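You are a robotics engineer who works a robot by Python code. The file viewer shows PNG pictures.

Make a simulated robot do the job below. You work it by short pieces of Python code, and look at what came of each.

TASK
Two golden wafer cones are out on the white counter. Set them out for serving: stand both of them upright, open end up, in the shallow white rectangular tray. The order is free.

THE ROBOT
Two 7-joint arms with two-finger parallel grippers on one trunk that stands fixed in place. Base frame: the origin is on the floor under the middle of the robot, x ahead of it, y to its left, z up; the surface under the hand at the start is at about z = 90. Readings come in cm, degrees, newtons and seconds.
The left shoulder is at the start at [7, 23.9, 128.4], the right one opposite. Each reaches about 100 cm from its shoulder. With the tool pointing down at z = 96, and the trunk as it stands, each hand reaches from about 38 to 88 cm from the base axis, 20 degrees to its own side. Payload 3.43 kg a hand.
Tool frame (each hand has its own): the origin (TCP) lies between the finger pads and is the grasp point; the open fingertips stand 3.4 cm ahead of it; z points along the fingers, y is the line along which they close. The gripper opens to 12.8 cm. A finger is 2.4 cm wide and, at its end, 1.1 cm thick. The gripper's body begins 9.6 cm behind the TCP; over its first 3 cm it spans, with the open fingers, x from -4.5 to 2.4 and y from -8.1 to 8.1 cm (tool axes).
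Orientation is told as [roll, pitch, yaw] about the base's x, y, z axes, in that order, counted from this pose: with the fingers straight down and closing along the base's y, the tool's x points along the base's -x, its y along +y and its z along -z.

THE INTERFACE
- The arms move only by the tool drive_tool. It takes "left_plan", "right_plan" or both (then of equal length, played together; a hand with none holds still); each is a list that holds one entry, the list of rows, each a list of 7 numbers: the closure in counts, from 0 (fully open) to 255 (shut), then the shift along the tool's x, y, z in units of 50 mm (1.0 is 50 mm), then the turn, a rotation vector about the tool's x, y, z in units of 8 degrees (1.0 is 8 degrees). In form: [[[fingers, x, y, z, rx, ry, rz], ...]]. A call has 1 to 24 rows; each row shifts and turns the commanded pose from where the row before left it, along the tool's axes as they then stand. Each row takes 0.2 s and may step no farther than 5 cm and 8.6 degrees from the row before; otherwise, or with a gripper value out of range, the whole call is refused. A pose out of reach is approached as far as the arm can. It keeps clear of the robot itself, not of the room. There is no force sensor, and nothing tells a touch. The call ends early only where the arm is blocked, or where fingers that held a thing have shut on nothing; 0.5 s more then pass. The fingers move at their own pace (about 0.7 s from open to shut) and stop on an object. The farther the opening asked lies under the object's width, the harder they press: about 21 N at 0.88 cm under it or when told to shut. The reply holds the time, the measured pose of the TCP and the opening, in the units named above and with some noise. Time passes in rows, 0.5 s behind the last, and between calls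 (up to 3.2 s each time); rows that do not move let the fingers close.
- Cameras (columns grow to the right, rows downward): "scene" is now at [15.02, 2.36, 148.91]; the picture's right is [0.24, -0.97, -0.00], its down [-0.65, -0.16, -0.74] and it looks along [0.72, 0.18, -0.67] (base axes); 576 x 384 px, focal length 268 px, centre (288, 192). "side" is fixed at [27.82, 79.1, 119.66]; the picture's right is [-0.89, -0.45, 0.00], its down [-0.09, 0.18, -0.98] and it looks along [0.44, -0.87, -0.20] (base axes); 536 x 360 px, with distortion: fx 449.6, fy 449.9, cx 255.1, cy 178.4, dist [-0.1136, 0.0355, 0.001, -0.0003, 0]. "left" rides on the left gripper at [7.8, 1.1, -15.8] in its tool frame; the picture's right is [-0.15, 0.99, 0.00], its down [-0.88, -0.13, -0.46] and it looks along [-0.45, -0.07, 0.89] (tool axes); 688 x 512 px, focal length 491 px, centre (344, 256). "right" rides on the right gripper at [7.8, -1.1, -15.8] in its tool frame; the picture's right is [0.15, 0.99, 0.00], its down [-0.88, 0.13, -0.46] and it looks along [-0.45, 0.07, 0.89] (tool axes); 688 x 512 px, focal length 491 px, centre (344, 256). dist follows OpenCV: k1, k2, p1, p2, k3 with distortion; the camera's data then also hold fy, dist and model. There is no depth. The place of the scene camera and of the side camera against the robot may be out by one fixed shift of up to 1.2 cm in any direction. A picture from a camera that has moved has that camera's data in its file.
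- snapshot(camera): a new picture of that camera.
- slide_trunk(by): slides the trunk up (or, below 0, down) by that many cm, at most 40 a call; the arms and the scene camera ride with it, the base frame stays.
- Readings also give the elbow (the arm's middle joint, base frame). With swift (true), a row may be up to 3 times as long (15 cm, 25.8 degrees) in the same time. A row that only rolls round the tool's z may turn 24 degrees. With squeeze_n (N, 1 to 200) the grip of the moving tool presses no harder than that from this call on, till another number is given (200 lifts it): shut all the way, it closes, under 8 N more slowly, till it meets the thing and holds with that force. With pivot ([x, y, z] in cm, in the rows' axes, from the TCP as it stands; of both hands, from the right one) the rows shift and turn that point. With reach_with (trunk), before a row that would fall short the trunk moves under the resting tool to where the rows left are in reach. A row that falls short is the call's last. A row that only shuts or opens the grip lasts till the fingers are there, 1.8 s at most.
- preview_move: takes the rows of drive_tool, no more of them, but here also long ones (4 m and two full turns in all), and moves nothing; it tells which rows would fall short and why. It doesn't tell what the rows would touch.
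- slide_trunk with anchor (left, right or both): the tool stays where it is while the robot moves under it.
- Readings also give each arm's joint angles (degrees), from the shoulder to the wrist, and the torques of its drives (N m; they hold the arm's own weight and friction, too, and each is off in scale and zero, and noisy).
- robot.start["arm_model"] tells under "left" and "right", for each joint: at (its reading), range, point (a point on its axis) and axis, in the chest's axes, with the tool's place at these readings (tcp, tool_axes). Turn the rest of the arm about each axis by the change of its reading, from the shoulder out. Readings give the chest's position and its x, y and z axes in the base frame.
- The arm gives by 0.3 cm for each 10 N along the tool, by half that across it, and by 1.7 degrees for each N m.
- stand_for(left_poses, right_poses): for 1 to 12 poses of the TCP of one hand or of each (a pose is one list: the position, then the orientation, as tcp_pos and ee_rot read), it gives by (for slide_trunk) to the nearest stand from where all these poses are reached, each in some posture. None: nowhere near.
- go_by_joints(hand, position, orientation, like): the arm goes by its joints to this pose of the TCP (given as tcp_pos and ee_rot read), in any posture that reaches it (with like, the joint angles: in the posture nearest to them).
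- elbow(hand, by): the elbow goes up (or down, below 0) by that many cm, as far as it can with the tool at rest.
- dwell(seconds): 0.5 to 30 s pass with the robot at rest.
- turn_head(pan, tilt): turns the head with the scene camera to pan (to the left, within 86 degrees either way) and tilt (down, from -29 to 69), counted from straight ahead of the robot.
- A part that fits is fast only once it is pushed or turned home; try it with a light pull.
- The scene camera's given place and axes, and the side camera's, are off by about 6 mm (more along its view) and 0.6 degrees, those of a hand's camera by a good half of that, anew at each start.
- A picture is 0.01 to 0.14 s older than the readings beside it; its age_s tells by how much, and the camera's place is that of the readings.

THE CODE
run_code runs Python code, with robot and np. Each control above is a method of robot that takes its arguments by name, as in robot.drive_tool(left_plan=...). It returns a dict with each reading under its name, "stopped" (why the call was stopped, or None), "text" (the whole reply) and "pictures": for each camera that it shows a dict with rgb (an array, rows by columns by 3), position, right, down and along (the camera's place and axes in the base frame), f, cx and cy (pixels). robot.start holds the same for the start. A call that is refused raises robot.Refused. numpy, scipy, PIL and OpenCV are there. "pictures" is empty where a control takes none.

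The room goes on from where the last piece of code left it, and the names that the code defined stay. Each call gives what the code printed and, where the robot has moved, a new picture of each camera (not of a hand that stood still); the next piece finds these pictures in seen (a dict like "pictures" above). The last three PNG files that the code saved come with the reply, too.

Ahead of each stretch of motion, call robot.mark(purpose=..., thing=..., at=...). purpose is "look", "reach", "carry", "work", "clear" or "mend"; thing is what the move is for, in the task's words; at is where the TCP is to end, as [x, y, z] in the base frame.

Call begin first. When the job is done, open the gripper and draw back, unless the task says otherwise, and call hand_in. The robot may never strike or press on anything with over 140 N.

Request:
begin()

```text
The code runs in /workdir/runs/start0.
clock: 0.0
left_tcp_pos: [52.04, 35.65, 113.13]
left_ee_rot: [0.0, 0.0, 0.0]
left_gripper_width: 12.81
left_joint angles: [-35.6, 133.5, 27.0, 115.8, 116.3, -61.8, 42.6]
left_joint torques: [17.8, 10.59, 7.86, -2.4, 0.25, 0.08, 0.15]
left_elbow: [27.2, 53.67, 151.5]
right_tcp_pos: [56.5, -20.83, 114.25]
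right_ee_rot: [0.0, 0.0, 0.1]
right_gripper_width: 12.8
right_joint angles: [93.7, 42.1, -79.6, 109.5, -83.2, 101.1, -111.7]
right_joint torques: [27.42, 0.51, 10.16, -0.9, -0.17, -0.13, -0.22]
right_elbow: [40.74, -50.37, 130.79]
trunk travel left (down, up): [-76.4, 17.6]
chest position: [0.49, 0.03, 128.22]
chest axes: [[1.0, 0.0, -0.0039], [0.0, 1.0, -0.0004], [0.0039, 0.0004, 1.0]]
head pan, tilt: [13.7, 41.7]
at 0 s; pictures: scene, right, left, side
```

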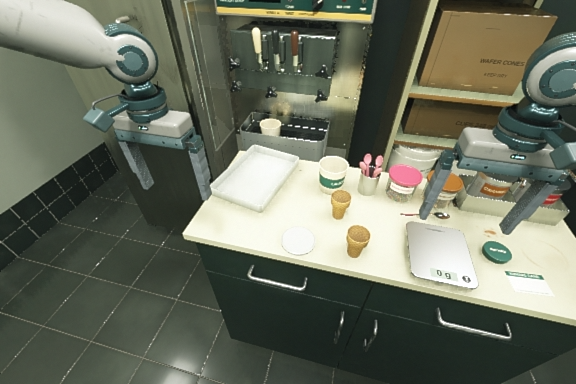

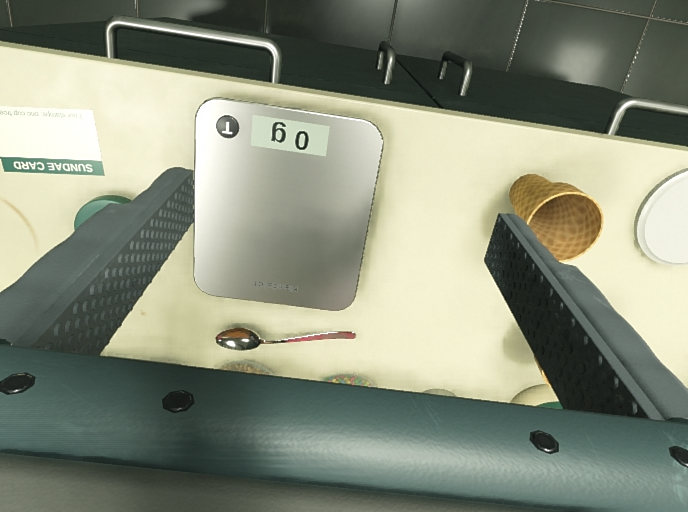

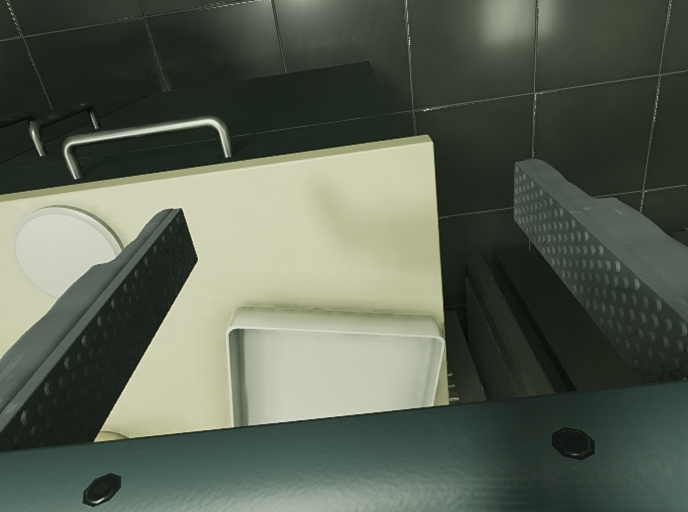

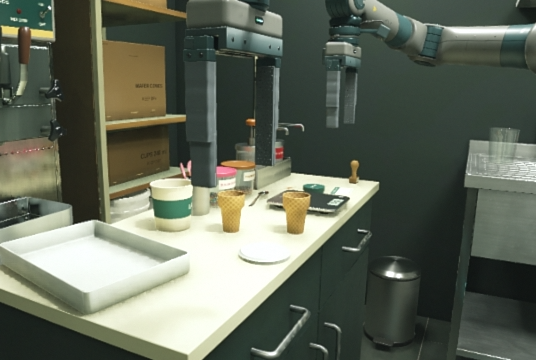

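```python
from PIL import Image
import cv2
S=robot.start
print(S.keys())
for k,p in S['pictures'].items():
    print(k,{a:b for a,b in p.items() if a!='rgb'})
print(S['arm_model'])
def crop(p,box,scale,name):
    im=Image.fromarray(p['rgb']).crop(box)
    im=im.resize((im.width*scale,im.height*scale),Image.BICUBIC); im.save(name)
P0=S['pictures']
crop(P0['scene'],(190,130,430,280),5,'a.png')
crop(P0['side'],(0,150,330,330),4,'b.png')
crop(P0['right'],(480,150,640,290),6,'c.png')
```

```text
dict_keys(['stopped', 'text', 'clock', 'left_tcp_pos', 'left_ee_rot', 'left_gripper_width', 'left_joint angles', 'left_joint torques', 'left_elbow', 'right_tcp_pos', 'right_ee_rot', 'right_gripper_width', 'right_joint angles', 'right_joint torques', 'right_elbow', 'trunk travel left (down, up)', 'chest position', 'chest axes', 'head pan, tilt', 'pictures', 'arm_model'])
scene {'position': array([ 15.02,   2.36, 148.91]), 'right': array([ 2.370e-01, -9.715e-01, -5.000e-04]), 'down': array([-0.6489, -0.1579, -0.7443]), 'along': array([ 0.723 ,  0.1768, -0.6678]), 'f': 268.1, 'cx': 288.0, 'cy': 192.0, 'age_s': 0.024}
right {'position': array([ 48.77, -21.97, 130.17]), 'right': array([-1.441e-01,  9.895e-01,  6.000e-04]), 'down': array([0.8814, 0.1281, 0.4545]), 'along': array([ 0.4497,  0.0659, -0.8907]), 'f': 490.9, 'cx': 344.0, 'cy': 256.0, 'age_s': 0.049}
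left {'position': array([ 44.29,  36.88, 128.98]), 'right': array([1.462e-01, 9.892e-01, 2.000e-04]), 'down': array([ 0.8815, -0.1304,  0.4539]), 'along': array([ 0.4491, -0.0662, -0.891 ]), 'f': 490.9, 'cx': 344.0, 'cy': 256.0, 'age_s': 0.025}
side {'position': array([ 27.82,  79.1 , 119.66]), 'right': array([-0.8935, -0.4491,  0.    ]), 'down': array([-0.0913,  0.1816, -0.9791]), 'along': array([ 0.4397, -0.8748, -0.2032]), 'f': 449.6, 'cx': 255.1, 'cy': 178.4, 'fy': 449.9, 'dist': array([-0.1136,  0.0355,  0.001 , -0.0003,  0.    ]), 'model': 'radial', 'age_s': 0.095}
{'left': {'at': [-35.64, 133.45, 26.98, 115.79, 116.33, -61.84, 42.65], 'range': [[-66.0, 170.0], [-23.0, 147.0], [-147.0, 147.0], [2.0, 144.0], [-164.0, 164.0], [-115.0, 115.0], [-172.0, 172.0]], 'point': [[6.51, 16.28, 0.07], [6.51, 23.9, 0.07], [11.63, 33.22, 7.28], [26.57, 53.97, 23.28], [36.07, 49.23, 19.54], [51.01, 35.58, 8.85], [51.05, 35.58, 3.35]], 'axis': [[0.0, -1.0, -0.0004], [0.8149, 0.0002, -0.5795], [-0.3986, -0.7257, -0.5607], [-0.0052, 0.6132, -0.7899], [-0.6524, 0.5966, 0.4674], [-0.6769, -0.736, -0.0054], [-0.0074, -0.0005, 1.0]], 'slides': [False, False, False, False, False, False, False], 'tcp': [51.18, 35.59, -14.75], 'tool_axes': [[-1.0, -0.0007, -0.0074], [-0.0007, 1.0, 0.0005], [0.0074, 0.0005, -1.0]]}, 'right': {'at': [93.69, 42.13, -79.56, 109.53, -83.17, 101.13, -111.69], 'range': [[-66.0, 170.0], [-23.0, 147.0], [-147.0, 147.0], [2.0, 144.0], [-164.0, 164.0], [-115.0, 115.0], [-172.0, 172.0]], 'point': [[6.51, -16.38, 0.06], [6.51, -23.99, 0.05], [16.01, -32.61, 0.7], [40.31, -50.35, 2.94], [47.18, -41.8, 5.46], [55.46, -20.94, 9.95], [55.49, -20.93, 4.45]], 'axis': [[0.0, -1.0, -0.0004], [0.0681, 0.0004, -0.9977], [0.7399, -0.6708, 0.0503], [-0.1883, -0.1348, 0.9728], [0.3614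, 0.9115, 0.1962], [-0.9291, 0.3697, -0.0064], [0.0071, 0.0006, -1.0]], 'slides': [False, False, False, False, False, False, False], 'tcp': [55.62, -20.92, -13.65], 'tool_axes': [[-1.0, 0.0002, -0.0071], [0.0002, 1.0, 0.0006], [0.0071, 0.0006, -1.0]]}}
at 0 s; pictures: a.png, b.png, c.png
```

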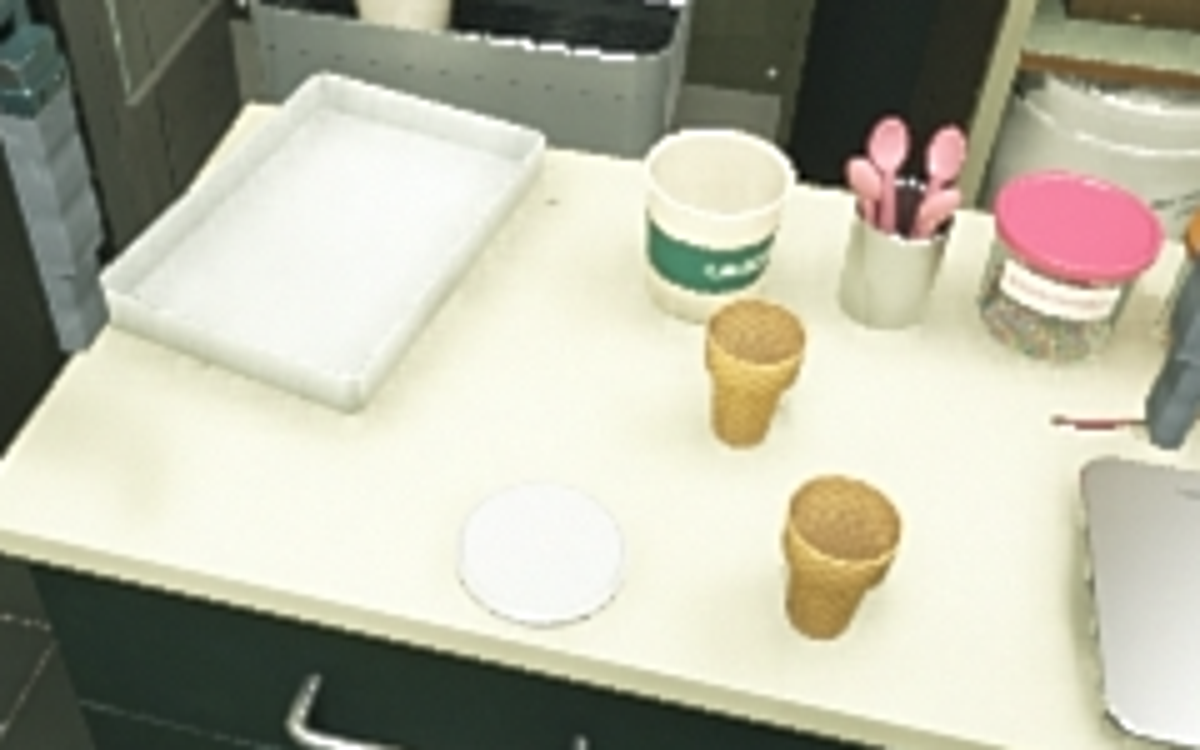

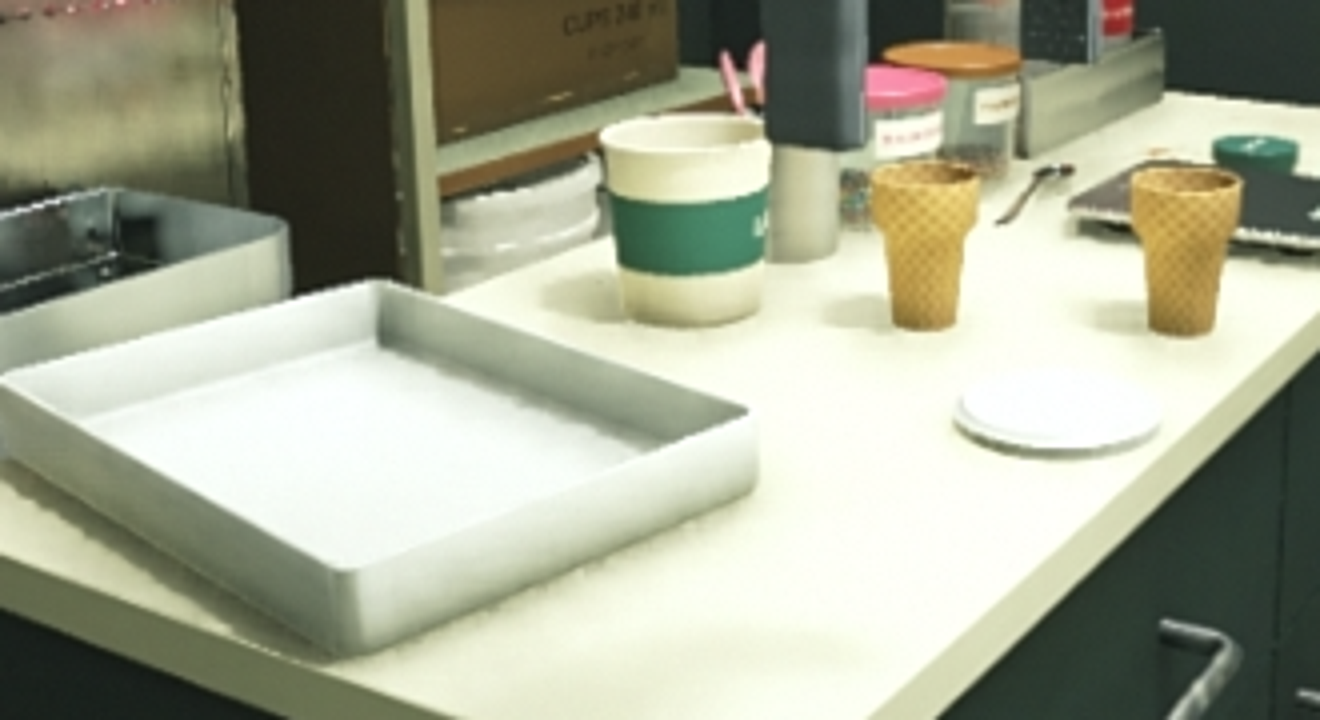

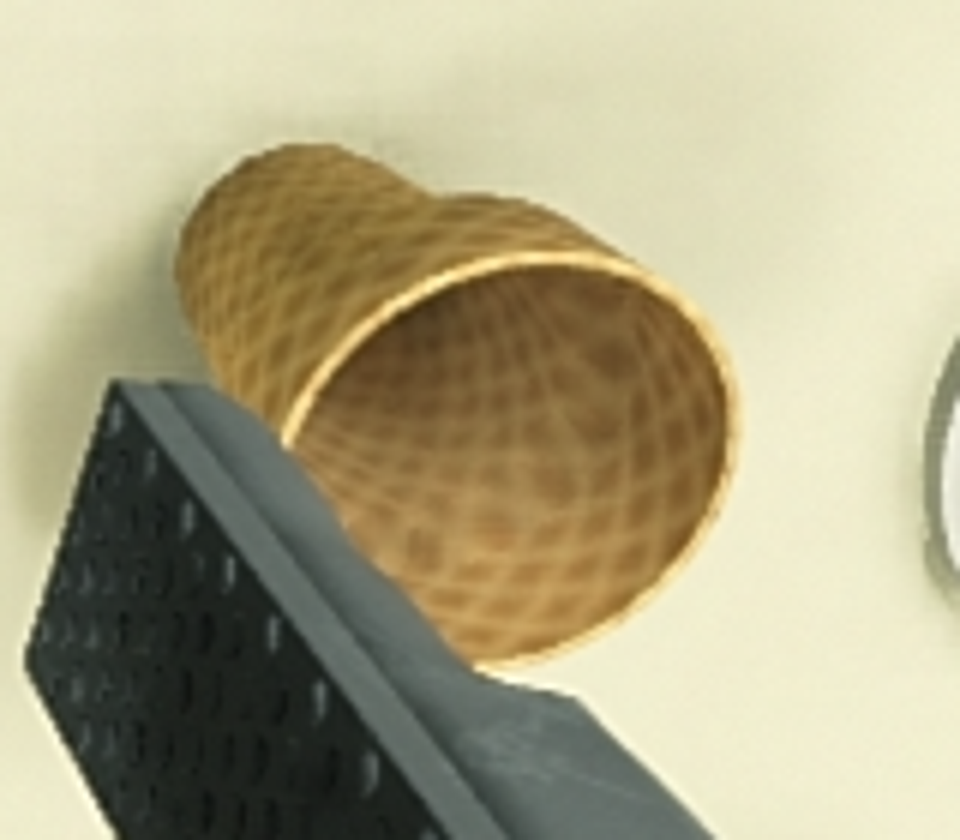

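```python
def ray(p,u,v):
    if 'dist' in p:
        K=np.array([[p['f'],0,p['cx']],[0,p['fy'],p['cy']],[0,0,1]])
        x,y=cv2.undistortPoints(np.array([[[u,v]]],float),K,np.array(p['dist']))[0,0]
    else:
        x=(u-p['cx'])/p['f'];y=(v-p['cy'])/p['f']
    d=p['along']+x*p['right']+y*p['down']
    return np.array(p['position'],float),d/np.linalg.norm(d)
def onz(p,u,v,z):
    o,d=ray(p,u,v); return o+d*(z-o[2])/d[2]
def tri(*rs):
    A=np.zeros((3,3));b=np.zeros(3)
    for o,d in rs:
        M=np.eye(3)-np.outer(d,d);A+=M;b+=M@o
    x=np.linalg.solve(A,b)
    return x.round(2),[round(float(np.linalg.norm((np.eye(3)-np.outer(d,d))@(x-o))),2) for o,d in rs]
def proj(p,X):
    X=np.atleast_2d(X)-p['position']
    c=np.stack([X@p['right'],X@p['down'],X@p['along']],1)
    if 'dist' in p:
        K=np.array([[p['f'],0,p['cx']],[0,p['fy'],p['cy']],[0,0,1]])
        return cv2.projectPoints(c,np.zeros(3),np.zeros(3),K,np.array(p['dist']))[0][:,0]
    return np.stack([p['cx']+p['f']*c[:,0]/c[:,2],p['cy']+p['f']*c[:,1]/c[:,2]],1)
sc=lambda x,y:ray(P0['scene'],190+x/5,130+y/5)
sd=lambda x,y:ray(P0['side'],x/4,150+y/4)
rt=lambda x,y:ray(P0['right'],480+x/6,150+y/6)
print('A top',tri(sc(844,519),sd(1187,178)),tri(sc(844,519),sd(1187,178),rt(508,460)),tri(sd(1187,178),rt(508,460)))
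print('A bot',tri(sc(819,613),sd(1182,327)),tri(sc(819,613),sd(1182,327),rt(290,250)))
print('B top',tri(sc(756,333),sd(926,172)))
print('B bot',tri(sc(739,426),sd(924,322)))
print('cup top',tri(sc(719,172),sd(687,135)))
print('lid',tri(sc(541,552),sd(1058,410)))
for n,a,b in [('near-left',(103,277),(340,573)),('near-right',(357,381),(754,408)),('far-right',(546,135),(381,281)),('far-left',(320,73),(0,378))]:
    print(n,tri(sc(*a),sd(*b)))
print('tray bottom nr',tri(sc(351,412),sd(757,487)))
print('counter corner',tri(ray(P0['scene'],183,234),ray(P0['left'],433,141)))
for uv in [(226,328),(446,337),(232,425),(436,404)]:
    print(onz(P0['left'],*uv,93.5))
```

```text
A top (array([60.1 , -4.46, 97.64]), [0.24, 0.24]) (array([60.22, -4.38, 97.71]), [0.39, 0.1, 0.32]) (array([60.35, -4.31, 97.86]), [0.12, 0.12])
A bot (array([60.25, -4.53, 89.64]), [0.2, 0.2]) (array([60.34, -4.36, 89.78]), [0.41, 0.04, 0.39])
B top (array([72.34,  0.99, 97.79]), [0.22, 0.22])
B bot (array([72.64,  0.98, 89.75]), [0.14, 0.14])
cup top (array([84.82,  4.66, 99.32]), [0.09, 0.09])
lid (array([60.23, 10.54, 90.26]), [0.2, 0.2])
near-left (array([71.85, 41.52, 93.48]), [0.29, 0.29])
near-right (array([67.62, 23.27, 93.37]), [0.27, 0.27])
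far-right (array([94.42, 17.59, 93.52]), [0.02, 0.02])
far-left (array([98.11, 36.09, 93.7 ]), [0.04, 0.04])
tray bottom nr (array([67.45, 23.81, 90.41]), [0.01, 0.01])
counter corner (array([54.88, 42.53, 89.77]), [0.01, 0.01])
[67.6677629  22.97569911 93.5       ]
[71.45999251 42.00251237 93.5       ]
[79.01822141 20.61810087 93.5       ]
[79.21213707 40.63789093 93.5       ]
at 0 s; pictures: none, as the robot has not moved
```

```python
from scipy.spatial.transform import Rotation as Rot, Slerp
from scipy.optimize import least_squares
# rim circle in right camera
pts=[(288,440),(330,365),(400,302),(470,268),(550,257),(630,272),(700,330),(735,410),(715,510),(650,600),(570,650),(490,668)]
Q=np.array([onz(P0['right'],480+x/6,150+y/6,97.85) for x,y in pts])
f=least_squares(lambda c:np.hypot(Q[:,0]-c[0],Q[:,1]-c[1])-c[2],[60,-4,2.6]);print(f.x,f.fun.round(2))
crop(P0['side'],(205,180,325,245),10,'a.png')
crop(P0['side'],(170,0,400,200),4,'b.png')
R0=np.diag([-1.,1,-1])
def RM(rpy): return Rot.from_euler('xyz',rpy,degrees=True).as_matrix()@R0
def rows_from(p0,r0,poses,grips):
    rows=[];p=np.array(p0,float);R=RM(r0)
    for (q,r),g in zip(poses,grips):
        R2=RM(r);q=np.array(q,float)
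        d=R.T@(q-p)/5; w=Rot.from_matrix(R.T@R2).as_rotvec(degrees=True)/8
        rows.append([float(g)]+[float(x) for x in d]+[float(x) for x in w]);p,R=q,R2
    return rows
def ease(n,a=0.3):
    t=(np.arange(2000)+.5)/2000
    v=np.minimum(1,np.minimum(t,1-t)/a); v=np.sin(v*np.pi/2)**1.3
    s=np.cumsum(v);s/=s[-1]
    return np.interp(np.arange(1,n+1)/n,t+.5/2000,s)
def bez(C,t):
    C=[np.array(c,float) for c in C]
    while len(C)>1: C=[a*(1-t)+b*t for a,b in zip(C[:-1],C[1:])]
    return C[0]
def path(C,r0,r1,n,rs=(0,1)):
    T=np.linspace(0,1,400);B=np.array([bez(C,t) for t in T])
    L=np.r_[0,np.cumsum(np.linalg.norm(np.diff(B,axis=0),axis=1))]
    out=[]
    for s in ease(n):
        q=bez(C,np.interp(s*L[-1],L,T))
        u=np.clip((s-rs[0])/(rs[1]-rs[0]),0,1)
        out.append((q,np.array(r0)*(1-u)+np.array(r1)*u))
    return out
def chk(rows):
    a=np.array(rows);print('rows',len(a),'max step',(np.linalg.norm(a[:,1:4],axis=1)*5).max().round(2),'max turn',(np.linalg.norm(a[:,4:],axis=1)*8).max().round(2))
A=np.array([60.3,-4.35,97.0]);B=np.array([72.55,1.05,97.0])
rA=[0,-30,-60];rB=[0,-30,-25];rT=[0,-30,-10]
preA=A-10*RM(rA)[:,2];print(preA)
p0=S['left_tcp_pos'];r0=S['left_ee_rot']
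ps=path([p0,preA-7*RM(rA)[:,2],preA],r0,rA,14)
rows=rows_from(p0,r0,ps,np.linspace(0,76,15)[1:].round());chk(rows)
print(robot.preview_move(left_plan=[rows])['text'])
T1=np.array([87.3,28.7,97.3]);T2=np.array([78.3,30.6,97.3])
key=[(preA,rA),(A,rA),(A+[0,0,10],rA),(T1+[0,0,9],rT),(T1,rT),(T1+[-4,0,10],rT),(B-10*RM(rB)[:,2],rB),(B,rB),(B+[0,0,9],rB),(T2+[0,0,9],rT),(T2,rT)]
print(robot.preview_move(left_plan=[rows_from(p0,r0,key,[76]*len(key))])['text'])
```

```text
[60.63541478 -4.25185113  2.70659319] [-0.02 -0.01  0.01  0.03  0.01  0.   -0.05  0.   -0.01  0.04  0.03 -0.03]
[ 5.78000000e+01 -1.98729811e-02  1.05660254e+02]
rows 14 max step 3.58 max turn 6.38
left hand would fall short: row 11, 12, 13 (row 11: joint 1, 2 at its end (1 is at the shoulder); short by 3.6 cm and 6.0 degrees; another posture of the arm reaches the last pose; with reach_with the robot looks for a place from which the rows are in reach)
left hand would fall short: row 1, 2, 3, 4, 5, 6, 7, 8, 9, 10, 11 (row 1: joint 1, 2 at its end (1 is at the shoulder); short by 7.5 cm and 13.0 degrees; another posture of the arm reaches the last pose; with reach_with the robot looks for a place from which the rows are in reach)
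at 0 s; pictures: scene, side, a.png, b.png
```

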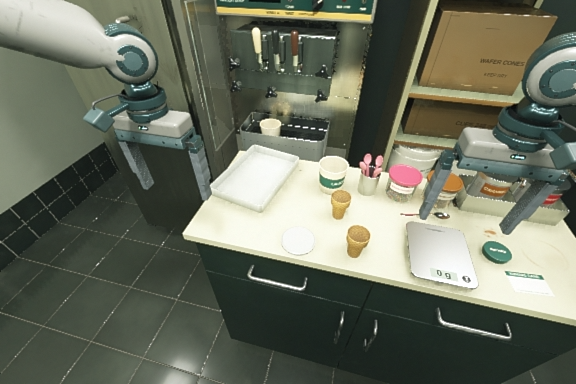

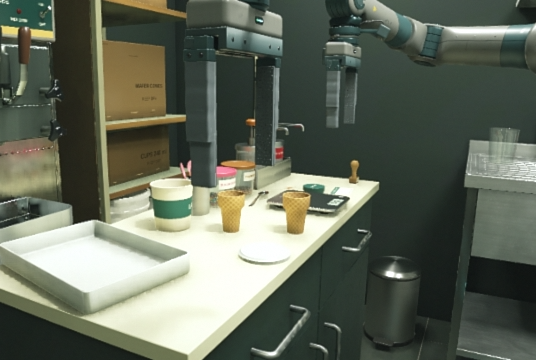

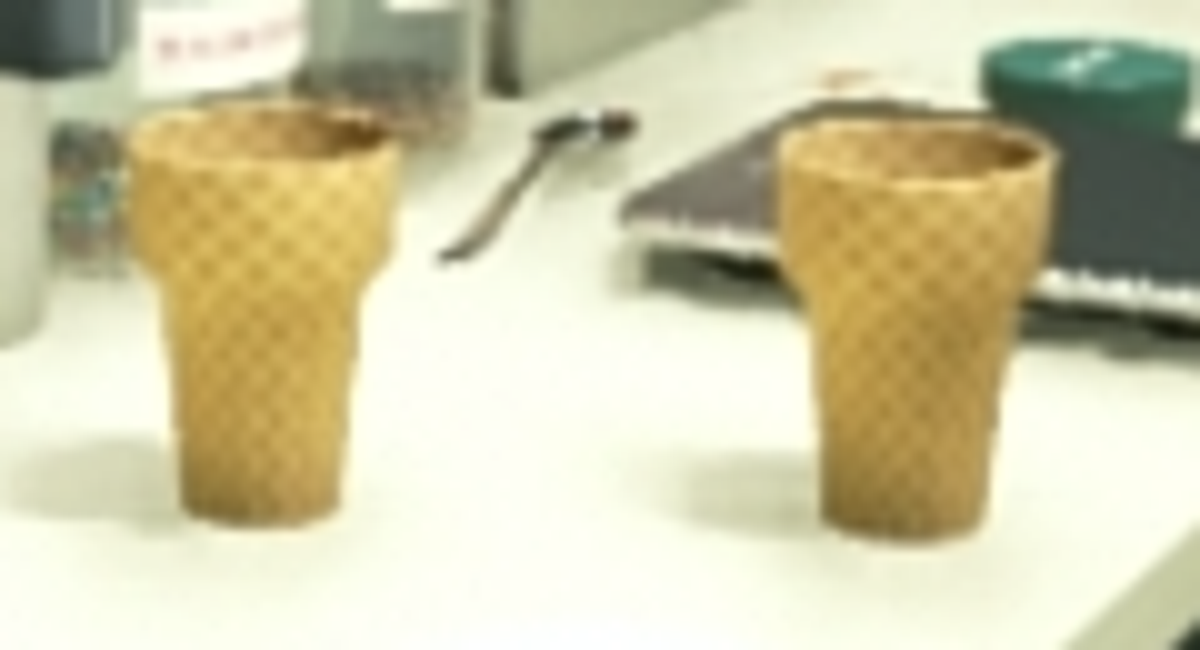

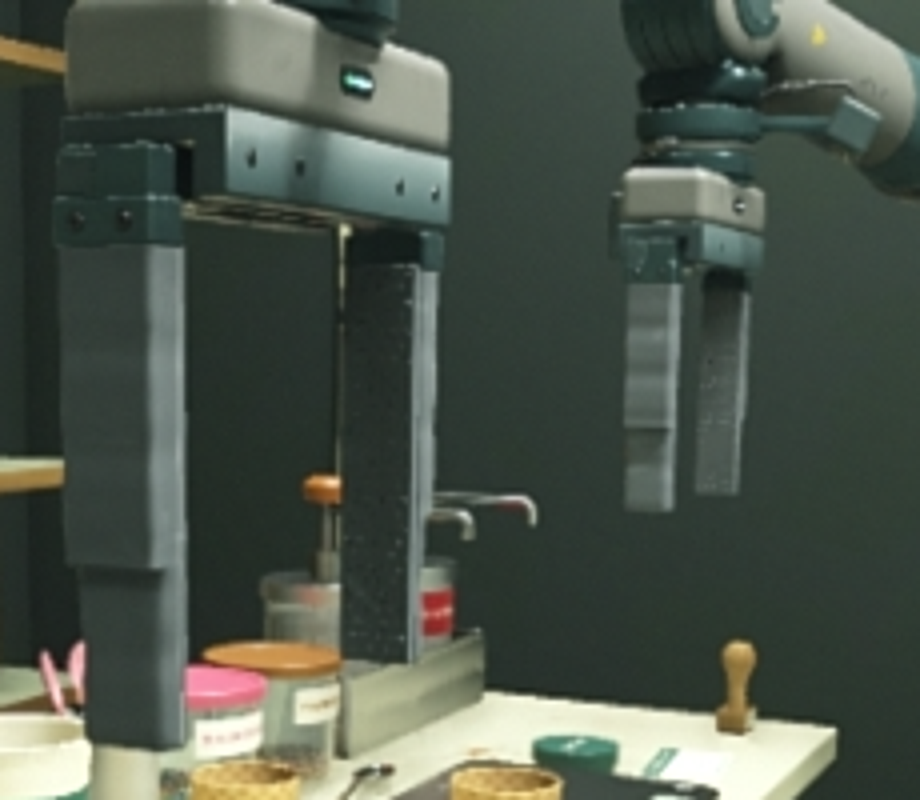

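```python
pr=S['right_tcp_pos'];rr=S['right_ee_rot']
O=np.array([67.6,23.1,0]);U=np.array([.978,-.208,0]);V=np.array([.208,.978,0])
def tray(u,v,z=97.3): return O+u*U+v*V+[0,0,z]
for lean in (35,45,50,55):
  for (t1,t2) in [((16,9),(7.5,9)),((15,7),(6.5,8)),((8,13.5),(8,5.5))]:
    rA=[0,-lean,25];rB=[0,-lean,30];rT=[0,-lean,42]
    T1=tray(*t1);T2=tray(*t2)
    key=[(A-10*RM(rA)[:,2],rA),(A,rA),(A+[0,0,10],rA),(T1+[0,0,7],rT),(T1,rT),(T1+[-6,-6,9],rT),(B-10*RM(rB)[:,2],rB),(B,rB),(B+[0,0,7],rB),(T2+[0,0,7],rT),(T2,rT)]
    print(lean,t1,t2,robot.preview_move(right_plan=[rows_from(pr,rr,key,[76]*len(key))])['text'])
    print('    ',robot.stand_for(right_poses=[[float(x) for x in list(p)+list(r)] for p,r in key])['text'])
AM=S['arm_model']
def fk(hand,q,st=S):
    m=AM[hand];T=np.eye(4);pts=[]
    for i in range(7):
        a=np.array(m['axis'][i]);a/=np.linalg.norm(a);p=np.array(m['point'][i])
        pts.append(T[:3,:3]@p+T[:3,3])
        R=Rot.from_rotvec(a*np.radians(q[i]-m['at'][i])).as_matrix()
        M=np.eye(4);M[:3,:3]=R;M[:3,3]=p-R@p;T=T@M
    C=np.array(st['chest axes']).T;c=np.array(st['chest position'])
    return c+C@(T[:3,:3]@m['tcp']+T[:3,3]),C@T[:3,:3]@np.array(m['tool_axes']).T,np.array([c+C@p for p in pts])
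for e in (2,10,20,30,40,50,60):
    q=list(AM['right']['at']);q[3]=e;_,_,pp=fk('right',q);print(e,np.linalg.norm(pp[5]-pp[1]).round(1))
```

```text
35 (16, 9) (7.5, 9) right hand would fall short: row 4, 5, 6 (row 4: joint 7 at its end (1 is at the shoulder); short by 5.0 cm and 2.0 degrees; another posture of the arm reaches the last pose; with reach_with the robot looks for a place from which the rows are in reach)
     by: None
35 (15, 7) (6.5, 8) right hand would fall short: row 4, 5, 6 (row 4: joint 7 at its end (1 is at the shoulder); short by 3.0 cm and 1.0 degrees; another posture of the arm reaches the last pose; with reach_with the robot looks for a place from which the rows are in reach)
     by: None
35 (8, 13.5) (8, 5.5) right hand would fall short: row 4, 5, 6 (row 4: joint 2 at its end (1 is at the shoulder); short by 4.0 cm and 2.0 degrees; another posture of the arm reaches the last pose; with reach_with the robot looks for a place from which the rows are in reach)
     by: None
45 (16, 9) (7.5, 9) right hand would fall short: row 4, 5 (row 4: joint 7 at its end (1 is at the shoulder); short by 1.9 cm and 1.0 degrees; another posture of the arm reaches the last pose; with reach_with the robot looks for a place from which the rows are in reach)
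     by: None
45 (15, 7) (6.5, 8) right hand would fall short: row 5 (row 5: joint 7 at its end (1 is at the shoulder); short by 3.6 cm and 0.0 degrees; another posture of the arm reaches the last pose; with reach_with the robot looks for a place from which the rows are in reach)
     by: None
45 (8, 13.5) (8, 5.5) right hand would fall short: row 4, 5 (row 4: joint 2 at its end (1 is at the shoulder); short by 0.8 cm and 0.0 degrees; another posture of the arm reaches the last pose; with reach_with the robot looks for a place from which the rows are in reach)
     by: None
50 (16, 9) (7.5, 9) right hand would fall short: row 4, 5 (row 4: joint 7 at its end (1 is at the shoulder); short by 0.6 cm and 0.0 degrees; another posture of the arm reaches the last pose; with reach_with the robot looks for a place from which the rows are in reach)
     by: None
50 (15, 7) (6.5, 8) every row is in reach
     by: None
50 (8, 13.5) (8, 5.5) right hand would fall short: row 5 (row 5: joint 2 at its end (1 is at the shoulder); short by 2.2 cm and 0.0 degrees; another posture of the arm reaches the last pose; with reach_with the robot looks for a place from which the rows are in reach)
     by: None
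55 (16, 9) (7.5, 9) right hand would fall short: row 1, 2, 5 (row 1: joint 4, 5 at its end (1 is at the shoulder); short by 0.3 cm and 1.0 degrees; another posture of the arm reaches the last pose; with reach_with the robot looks for a place from which the rows are in reach)
     by: None
55 (15, 7) (6.5, 8) right hand would fall short: row 1, 2 (row 1: joint 4, 5 at its end (1 is at the shoulder); short by 0.3 cm and 1.0 degrees; another posture of the arm reaches the last pose; with reach_with the robot looks for a place from which the rows are in reach)
     by: None
55 (8, 13.5) (8, 5.5) right hand would fall short: row 1, 2 (row 1: joint 4, 5 at its end (1 is at the shoulder); short by 0.3 cm and 1.0 degrees; another posture of the arm reaches the last pose; with reach_with the robot looks for a place from which the rows are in reach)
     by: None
2 76.6
10 76.8
20 76.5
30 75.6
40 74.2
50 72.2
60 69.7
at 0 s; pictures: scene, side
```

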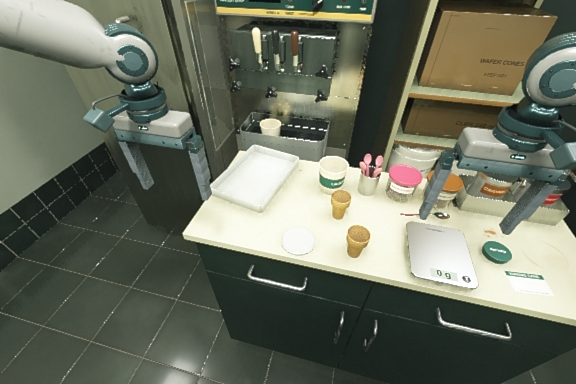

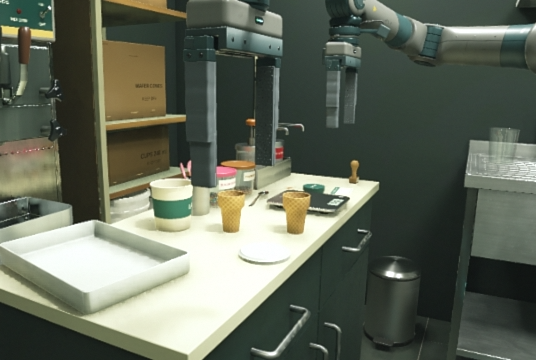

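```python
rA=[0,-30,-60];rB=[0,-30,-25];rT=[0,-30,-10]
T1=tray(17,9.5);T2=tray(8.5,9.5)
key=[(A-14*RM(rA)[:,2],rA),(A,rA),(A+[0,0,10],rA),(T1+[0,0,9],rT),(T1,rT),(B-10*RM(rB)[:,2],rB),(B,rB),(T2,rT)]
print(robot.stand_for(left_poses=[[float(x) for x in list(p)+list(r)] for p,r in key])['text'])
rng=np.array(AM['left']['range'])
def ik(hand,p,r,q0,w=0.002):
    Rt=RM(r);q0=np.array(q0,float)
    def e(q):
        x,R,_=fk(hand,q)
        return np.r_[x-p,20*Rot.from_matrix(Rt.T@R).as_rotvec(),w*(q-q0)]
    f=least_squares(e,np.clip(q0,rng[:,0]+1,rng[:,1]-1),bounds=(rng[:,0],rng[:,1]),max_nfev=60)
    return f.x,np.linalg.norm(f.fun[:6])
qL=np.array(S['left_joint angles'])
rs=np.random.RandomState(0);sol=[]
for i in range(70):
    q,e=ik('left',*key[0],rs.uniform(rng[:,0],rng[:,1]))
    if e<0.1:
        X=np.array([fk('left',qL+(q-qL)*t)[0] for t in np.linspace(0,1,25)])
        d=X[-1]-X[0];tt=np.clip((X-X[0])@d/(d@d),0,1)
        dev=np.linalg.norm(X-X[0]-np.outer(tt,d),axis=1).max()
        sol.append((dev,q,X[:,2].min(),fk('left',q)[2][3]))
for s in sorted(sol,key=lambda s:s[0]): print(round(s[0],1),s[1].round(0),s[2].round(1),s[3].round(0))
```

```text
by: 0.0
15.0 [ 119.   26. -125.  118.   87.  -33.   33.] 103.0 [ 43.  41. 146.]
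15.5 [ 109.   31. -112.  118.   83.  -45.   31.] 102.7 [ 44.  43. 139.]
15.7 [ 104.   33. -105.  118.   82.  -51.   30.] 102.4 [ 44.  44. 136.]
15.8 [ 100.   33. -101.  118.   81.  -55.   29.] 102.2 [ 44.  45. 134.]
16.0 [ 91.  34. -88. 118.  78. -64.  27.] 101.7 [ 44.  45. 129.]
16.1 [ 88.  34. -85. 118.  77. -67.  27.] 101.5 [ 44.  45. 127.]
16.7 [ 70.  29. -62. 118.  71. -86.  21.] 99.9 [ 44.  42. 117.]
16.7 [ 69.  29. -61. 118.  71. -87.  21.] 99.8 [ 44.  42. 116.]
17.3 [ 61.  24. -50. 118.  66. -96.  17.] 98.6 [ 43.  39. 111.]
17.5 [ 59.  22. -47. 118.  65. -99.  16.] 98.3 [ 43.  38. 109.]
17.6 [  59.   22.  -46.  118.   65. -100.   15.] 98.2 [ 43.  38. 109.]
17.8 [  57.   20.  -44.  118.   63. -103.   14.] 97.9 [ 43.  37. 108.]
18.0 [  55.   19.  -41.  118.   62. -105.   13.] 97.5 [ 42.  36. 107.]
19.0 [  50.   11.  -32.  118.   55. -115.    6.] 96.2 [ 41.  30. 103.]
19.0 [  50.   11.  -32.  118.   55. -115.    6.] 96.2 [ 41.  30. 103.]
19.0 [  50.   11.  -32.  118.   55. -115.    6.] 96.2 [ 41.  30. 103.]
21.4 [  56.   19.  -42.  118. -117.  104. -167.] 107.7 [ 43.  36. 107.]
21.5 [  52.   14.  -35.  118. -122.  111. -171.] 107.2 [ 42.  33. 104.]
21.6 [  68.   28.  -59.  118. -110.   88. -160.] 108.4 [ 44.  42. 115.]
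21.9 [  76.   32.  -70.  118. -107.   79. -157.] 108.7 [ 44.  44. 120.]
22.3 [  85.   33.  -82.  118. -104.   69. -154.] 109.1 [ 44.  45. 126.]
22.7 [  94.   34.  -93.  118. -101.   61. -152.] 109.1 [ 44.  45. 131.]
23.1 [ 102.   33. -103.  118.  -99.   53. -150.] 109.1 [ 44.  45. 135.]
23.3 [ 106.   32. -109.  118.  -98.   48. -149.] 109.1 [ 44.  44. 138.]
23.3 [ 107.   32. -109.  118.  -97.   48. -149.] 109.1 [ 44.  44. 138.]
23.7 [ 133.   12. -147.  118.  -81.    9. -150.] 107.7 [ 40.  31. 155.]
at 0 s; pictures: scene, side
```

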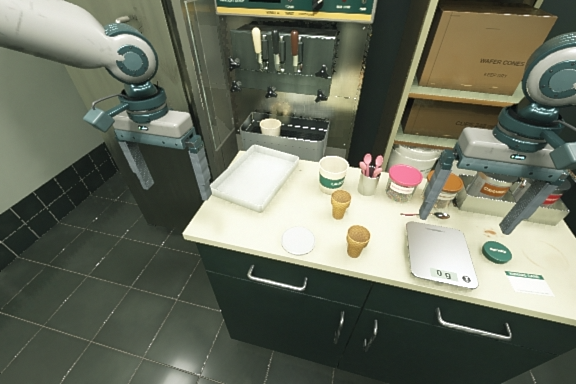

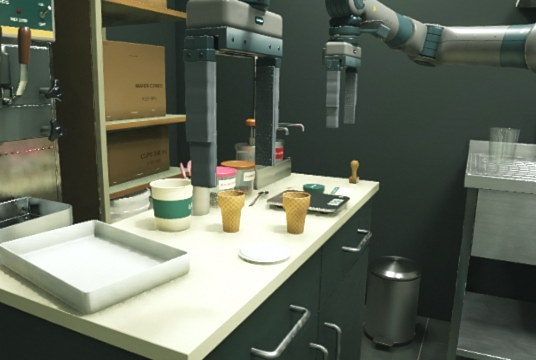

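```python
np.set_printoptions(suppress=True,linewidth=150)
for back in (14,16):
  pre=A-back*RM(rA)[:,2]
  q,e=ik('left',pre,rA,[104,33,-105,118,82,-51,30]);print(back,pre,q.round(1),e)
  for t in np.linspace(0,1,11):
    x,R,pp=fk('left',qL+(q-qL)*t);print('  ',x.round(1),R[:,2].round(2),R[:,1].round(2),pp[3].round(0),pp[5].round(0))
for p,r in key:
    q,e=ik('left',p,r,q);print(p.round(1),r,q.round(0),round(e,3))
```

```text
14 [ 56.8          1.71217783 109.12435565] [ 103.6   32.5 -105.2  118.3   81.6  -50.9   30.2] 1.459787418569907e-05
   [ 51.6  35.6 113.3] [ 0.01  0.   -1.  ] [0. 1. 0.] [ 27.  54. 151.] [ 52.  36. 137.]
   [ 50.1  44.2 114.6] [ 0.12 -0.04 -0.99] [-0.15  0.99 -0.06] [ 19.  59. 150.] [ 47.  45. 138.]
   [ 48.1  49.3 113. ] [ 0.21 -0.12 -0.97] [-0.25  0.95 -0.17] [ 13.  63. 145.] [ 43.  52. 136.]
   [ 47.3  50.2 109.5] [ 0.28 -0.23 -0.93] [-0.26  0.92 -0.3 ] [  9.  66. 138.] [ 41.  56. 131.]
   [ 48.6  46.9 105.6] [ 0.32 -0.35 -0.88] [-0.21  0.88 -0.43] [  9.  67. 130.] [ 41.  55. 126.]
   [ 51.4  40.3 103. ] [ 0.33 -0.48 -0.82] [-0.08  0.85 -0.53] [ 13.  66. 124.] [ 44.  51. 122.]
   [ 54.5  31.3 102.5] [ 0.31 -0.57 -0.76] [ 0.1   0.81 -0.57] [ 19.  64. 120.] [ 47.  45. 120.]
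   [ 56.7  21.6 103.8] [ 0.26 -0.63 -0.74] [ 0.32  0.77 -0.55] [ 27.  61. 119.] [ 51.  36. 121.]
   [ 57.3  12.6 105.9] [ 0.21 -0.62 -0.75] [ 0.54  0.71 -0.44] [ 35.  56. 122.] [ 52.  27. 124.]
   [ 57.    5.6 107.8] [ 0.2  -0.56 -0.81] [ 0.74  0.63 -0.25] [ 41.  51. 128.] [ 52.  19. 127.]
   [ 56.8   1.7 109.1] [ 0.25 -0.43 -0.87] [0.87 0.5  0.  ] [ 44.  44. 136.] [ 51.  12. 130.]
16 [ 56.3          2.57820323 110.85640646] [ 105.3   34.  -104.4  119.4   84.   -51.8   29.2] 5.0943339317387945e-05
   [ 51.6  35.6 113.3] [ 0.01  0.   -1.  ] [0. 1. 0.] [ 27.  54. 151.] [ 52.  36. 137.]
   [ 50.1  44.1 114.8] [ 0.12 -0.04 -0.99] [-0.15  0.99 -0.06] [ 19.  59. 150.] [ 47.  45. 138.]
   [ 48.   49.  113.4] [ 0.21 -0.12 -0.97] [-0.24  0.96 -0.17] [ 12.  63. 145.] [ 43.  52. 136.]
   [ 47.3  49.9 110.1] [ 0.28 -0.23 -0.93] [-0.26  0.92 -0.3 ] [  9.  66. 138.] [ 41.  55. 132.]
   [ 48.5  46.7 106.5] [ 0.32 -0.36 -0.88] [-0.2   0.88 -0.43] [  9.  67. 131.] [ 41.  55. 127.]
   [ 51.2  40.2 104.2] [ 0.33 -0.48 -0.81] [-0.07  0.85 -0.53] [ 13.  66. 124.] [ 43.  52. 123.]
   [ 54.2  31.5 103.9] [ 0.31 -0.58 -0.76] [ 0.11  0.81 -0.57] [ 19.  64. 120.] [ 47.  45. 122.]
   [ 56.3  22.  105.3] [ 0.26 -0.63 -0.73] [ 0.33  0.77 -0.55] [ 27.  61. 120.] [ 50.  37. 123.]
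   [ 56.9  13.2 107.5] [ 0.21 -0.63 -0.75] [ 0.55  0.71 -0.44] [ 34.  57. 123.] [ 52.  28. 125.]
   [ 56.6   6.4 109.5] [ 0.2  -0.56 -0.8 ] [ 0.74  0.62 -0.25] [ 40.  51. 129.] [ 52.  20. 128.]
   [ 56.3   2.6 110.9] [ 0.25 -0.43 -0.87] [0.87 0.5  0.  ] [ 43.  45. 137.] [ 50.  13. 131.]
[ 56.8   1.7 109.1] [0, -30, -60] [ 104.   33. -105.  118.   82.  -51.   30.] 0.0
[60.3 -4.4 97. ] [0, -30, -60] [  91.   22. -109.  106.   69.  -46.   33.] 0.0
[ 60.3  -4.4 107. ] [0, -30, -60] [  99.   24. -104.  108.   81.  -51.   29.] 0.0
[ 86.2  28.9 106.3] [0, -30, -10] [  96.   34. -105.   66.   86.  -54.   26.] 0.001
[86.2 28.9 97.3] [0, -30, -10] [  89.   32. -106.   63.   83.  -47.   27.] 0.0
[ 68.    3.2 105.7] [0, -30, -25] [  97.   26. -103.  104.   67.  -62.   61.] 0.001
[72.6  1.  97. ] [0, -30, -25] [  89.   20. -106.   91.   63.  -55.   58.] 0.0
[77.9 30.6 97.3] [0, -30, -10] [  90.   44. -106.   86.   71.  -49.   41.] 0.001
at 0 s; pictures: none, as the robot has not moved
```

```python
fl=lambda v:[float(x) for x in v]
pre=A-15*RM(rA)[:,2]
q,e=ik('left',pre,rA,[107,32,-109,118,82,-48,30])
robot.mark(purpose="reach",thing="near wafer cone",at=fl(pre))
try:
    r=robot.go_by_joints(hand='left',position=fl(pre),orientation=fl(rA),like=fl(q))
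    print(r['text'])
except robot.Refused as ex: print('refused',ex)
```

```text
clock: 8.2
left_tcp_pos: [56.62, 2.1, 110.01]
left_ee_rot: [0.0, -29.8, -59.9]
left_gripper_width: 12.81
left_joint angles: [105.2, 33.2, -105.4, 119.9, 82.4, -51.2, 31.0]
left_joint torques: [23.42, -0.08, 10.05, 0.18, -0.1, 0.64, 0.19]
left_elbow: [43.36, 44.72, 137.27]
right_tcp_pos: [56.44, -20.89, 114.1]
right_ee_rot: [0.0, 0.1, 0.1]
right_gripper_width: 12.8
right_joint angles: [93.7, 42.1, -79.5, 109.6, -83.1, 101.2, -111.6]
right_joint torques: [27.61, 0.29, 10.21, -0.94, -0.19, -0.12, -0.25]
right_elbow: [40.74, -50.37, 130.79]
trunk travel left (down, up): [-76.4, 17.6]
chest position: [0.5, -0.05, 128.27]
chest axes: [[1.0, 0.0, -0.0043], [0.0, 1.0, 0.0004], [0.0043, -0.0004, 1.0]]
head pan, tilt: [13.7, 41.7]
at 8 s; pictures: scene, left, side
```

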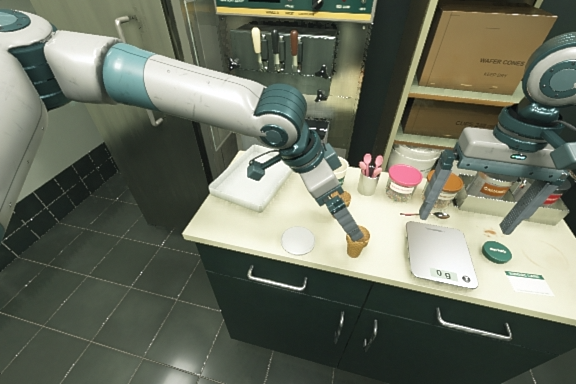

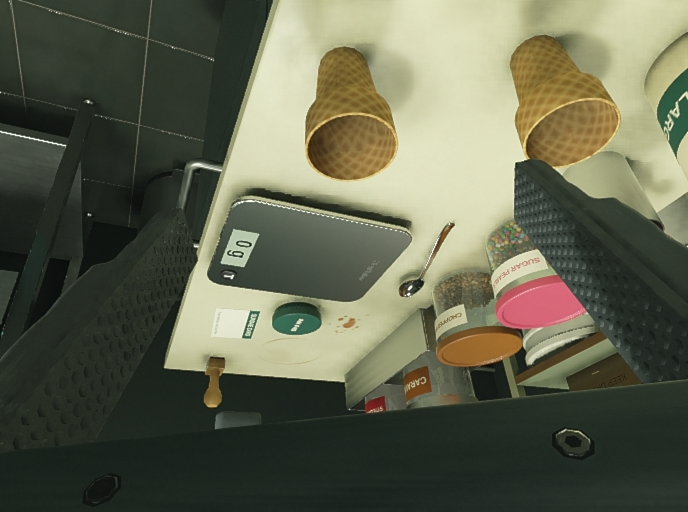

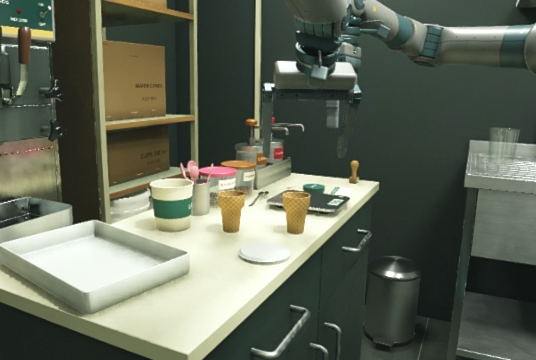

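```python
P1=dict(seen);L=P1['left']
def circ(c,rad,z): 
    t=np.linspace(0,2*np.pi,48);return np.stack([c[0]+rad*np.cos(t),c[1]+rad*np.sin(t),z+0*t],1)
def overlay(p,box,s,curves,name):
    im=np.array(Image.fromarray(p['rgb']).crop(box).resize(((box[2]-box[0])*s,(box[3]-box[1])*s),Image.BICUBIC))
    for c in curves:
        for u,v in (proj(p,c)-box[:2])*s: cv2.circle(im,(int(u),int(v)),2,(255,0,0),-1)
    Image.fromarray(im).save(name)
Rl=RM(r['left_ee_rot']);pl=np.array(r['left_tcp_pos'])
tips=np.array([pl+Rl@[sx*1.2,sy*6.4,3.4] for sx in(-1,1) for sy in (-1,1)])
cv=[circ(A,2.7,97.85),circ(A,1.6,89.85),circ(B,2.7,97.85),circ(B,1.6,89.85),tips]
overlay(L,(280,30,430,200),6,cv,'a.png')
overlay(L,(490,20,640,240),5,cv,'b.png')
overlay(L,(140,130,560,290),3,cv,'c.png')
```

```text
at 8 s; pictures: a.png, b.png, c.png
```

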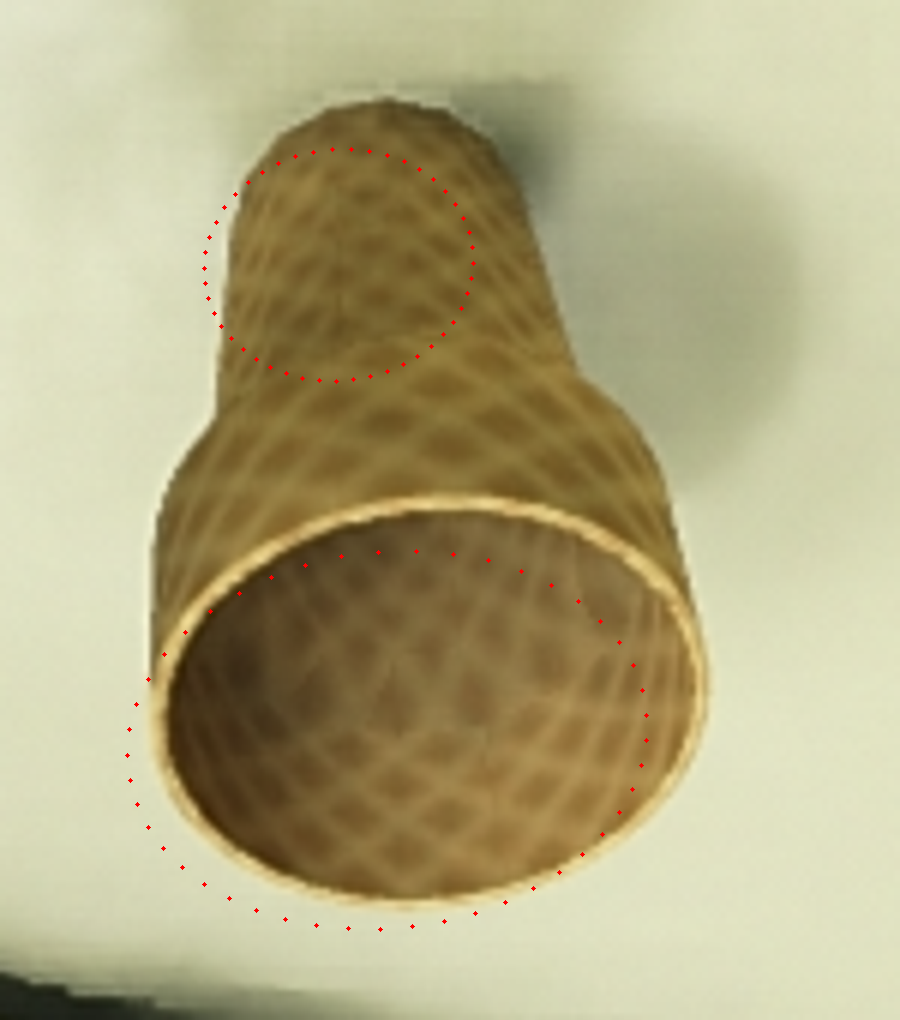

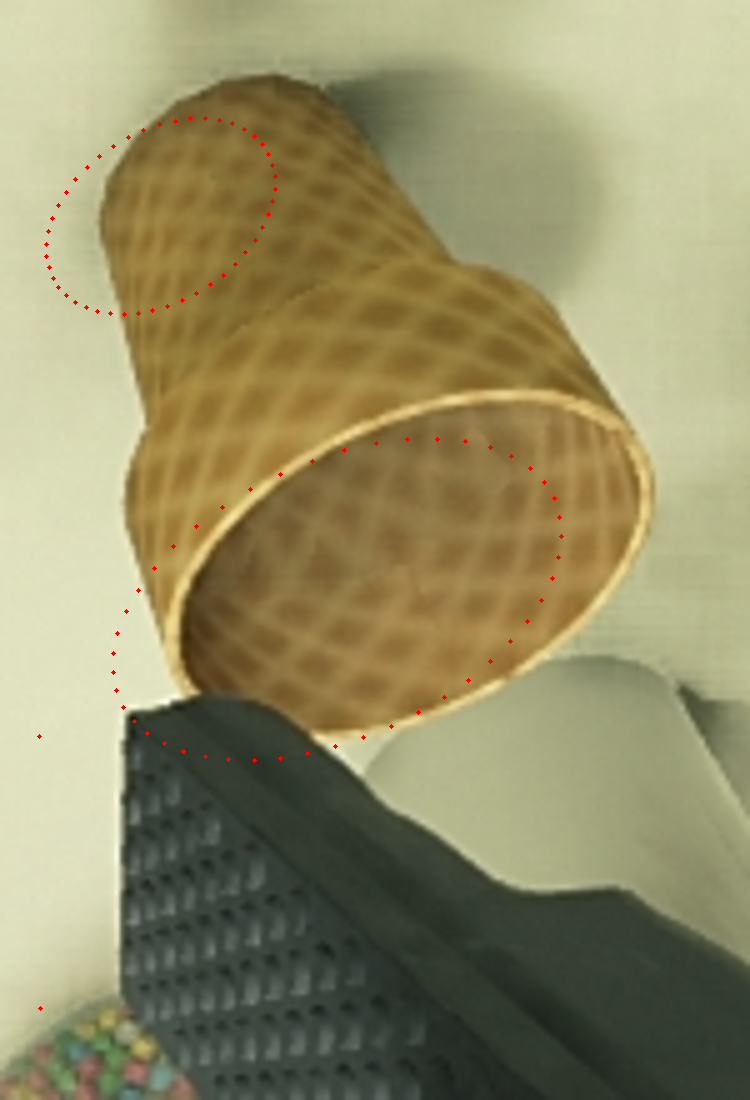

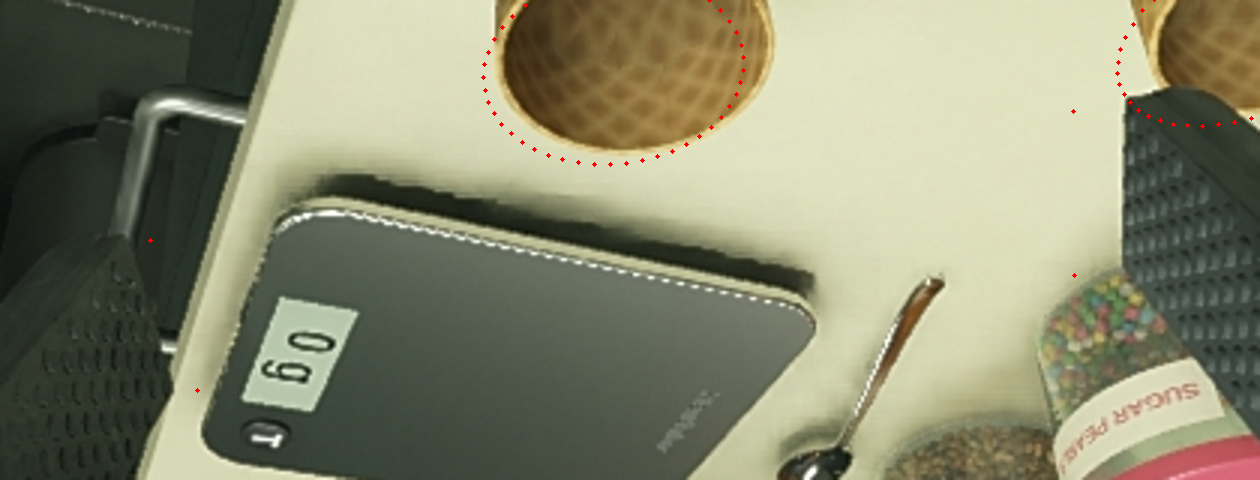

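```python
def adj(p,x):
    q=dict(p);M=np.stack([p['right'],p['down'],p['along']],1)
    q['position']=p['position']+M@x[:3];M2=M@Rot.from_rotvec(np.radians(x[3:6])).as_matrix()
    q['right'],q['down'],q['along']=M2.T;return q
rimA_L=[(280+x/6,30+y/6) for x,y in [(158,715),(180,635),(250,560),(350,514),(450,502),(560,519),(650,575),(700,675),(675,770),(600,848),(500,893),(410,904),(300,887),(210,828)]]
rimB_L=[(490+x/5,20+y/5) for x,y in [(174,645),(195,565),(260,490),(350,434),(440,403),(520,396),(600,415),(645,485),(625,560),(560,635),(470,697),(380,731),(330,738)]]
rimA_R=[(480+x/6,150+y/6) for x,y in pts]
def tip(st,hand,sx,sy): return np.array(st[hand+'_tcp_pos'])+RM(st[hand+'_ee_rot'])@[sx*1.2,sy*6.4,3.4]
def res(x):
    xl,xr,xs,xd=x[:24].reshape(4,6);a=x[24:26];b=x[26:28];zt,zb,rad=x[28:31];F=x[31:].reshape(-1,3)
    L1=adj(L,xl);L0=adj(P0['left'],xl);Rr=adj(P0['right'],xr);Sc=adj(P0['scene'],xs);Sd=adj(P0['side'],xd)
    e=[xl/[.35,.35,.8,.35,.35,.35],xr/[.35,.35,.8,.35,.35,.35],xs/[.6,.6,1.2,.6,.6,.6],xd/[.6,.6,1.2,.6,.6,.6]]
    for cam,pp,c in[(L1,rimA_L,a),(L1,rimB_L,b),(Rr,rimA_R,a)]:
        Q=np.array([onz(cam,u,v,zt) for u,v in pp]);e.append((np.linalg.norm(Q[:,:2]-c,axis=1)-rad)/.08)
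    def ob(cam,X,uv,s=1.): e.append((proj(cam,X)[0]-uv)/s)
    s5=lambda x,y:(190+x/5,130+y/5);s4=lambda x,y:(x/4,150+y/4)
    for X,u1,u2 in[(np.r_[a,zt],(844,519),(1187,178)),(np.r_[a,zb],(819,613),(1182,327)),(np.r_[b,zt],(756,333),(926,172)),(np.r_[b,zb],(739,426),(924,322)),(F[0],(103,277),(340,573)),(F[1],(357,381),(754,408)),(F[2],(546,135),(381,281)),(F[3],(320,73),(0,378))]:
        ob(Sc,X,s5(*u1));ob(Sd,X,s4(*u2))
    ob(L0,F[0],(445,338),3);ob(L0,F[1],(228,329),3);ob(L0,F[4],(433,141),2);ob(Sc,F[4],(183,234));e.append([(F[4][2]-zb)/.05])
    for sx,sy,uv in[(1,-1,(182,209)),(-1,-1,(198,259)),(1,1,(515.5,162.5)),(-1,1,(514,220))]: ob(L0,tip(S,'left',sx,sy),uv,2)
    for sx,sy,uv in[(1,-1,(193,170)),(1,1,(499,213.5)),(-1,1,(484.5,260))]: ob(Rr,tip(S,'right',sx,sy),uv,2)
    ob(L1,np.r_[a,zb],(280+380/6,30+225/6),2);ob(L1,np.r_[b,zb],(490+225/5,20+178/5),2)
    return np.concatenate(e)
x0=np.r_[np.zeros(24),A[:2],B[:2],97.85,89.85,2.7,71.8,41.5,93.5,67.6,23.3,93.4,94.4,17.6,93.5,98.1,36.1,93.7,54.9,42.5,89.8]
f=least_squares(res,x0);X=f.x
print(f.cost,X[:24].reshape(4,6).round(2),X[24:31].round(2),X[31:].reshape(-1,3).round(2),sep='\n')
print(np.sqrt(np.diag(np.linalg.inv(f.jac.T@f.jac)))[24:31].round(2))
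CAL=dict(zip(['left','right','scene','side'],X[:24].reshape(4,6)))
```

```text
11.505137608538954
[[-0.25 -0.1   1.42 -0.04 -0.05 -0.19]
 [-0.01 -0.14 -0.06  0.19 -0.1  -0.08]
 [ 0.02 -0.24  1.03 -0.17 -0.03 -0.57]
 [ 0.04  0.07  0.46 -0.09 -0.04 -0.14]]
[60.41 -4.3  72.5   1.08 97.65 89.74  2.71]
[[71.57 41.35 93.14]
 [67.71 23.18 93.3 ]
 [94.15 17.71 93.37]
 [97.76 36.06 93.48]
 [54.99 41.96 89.74]]
[0.07 0.08 0.13 0.1  0.11 0.19 0.02]
at 8 s; pictures: none, as the robot has not moved
```

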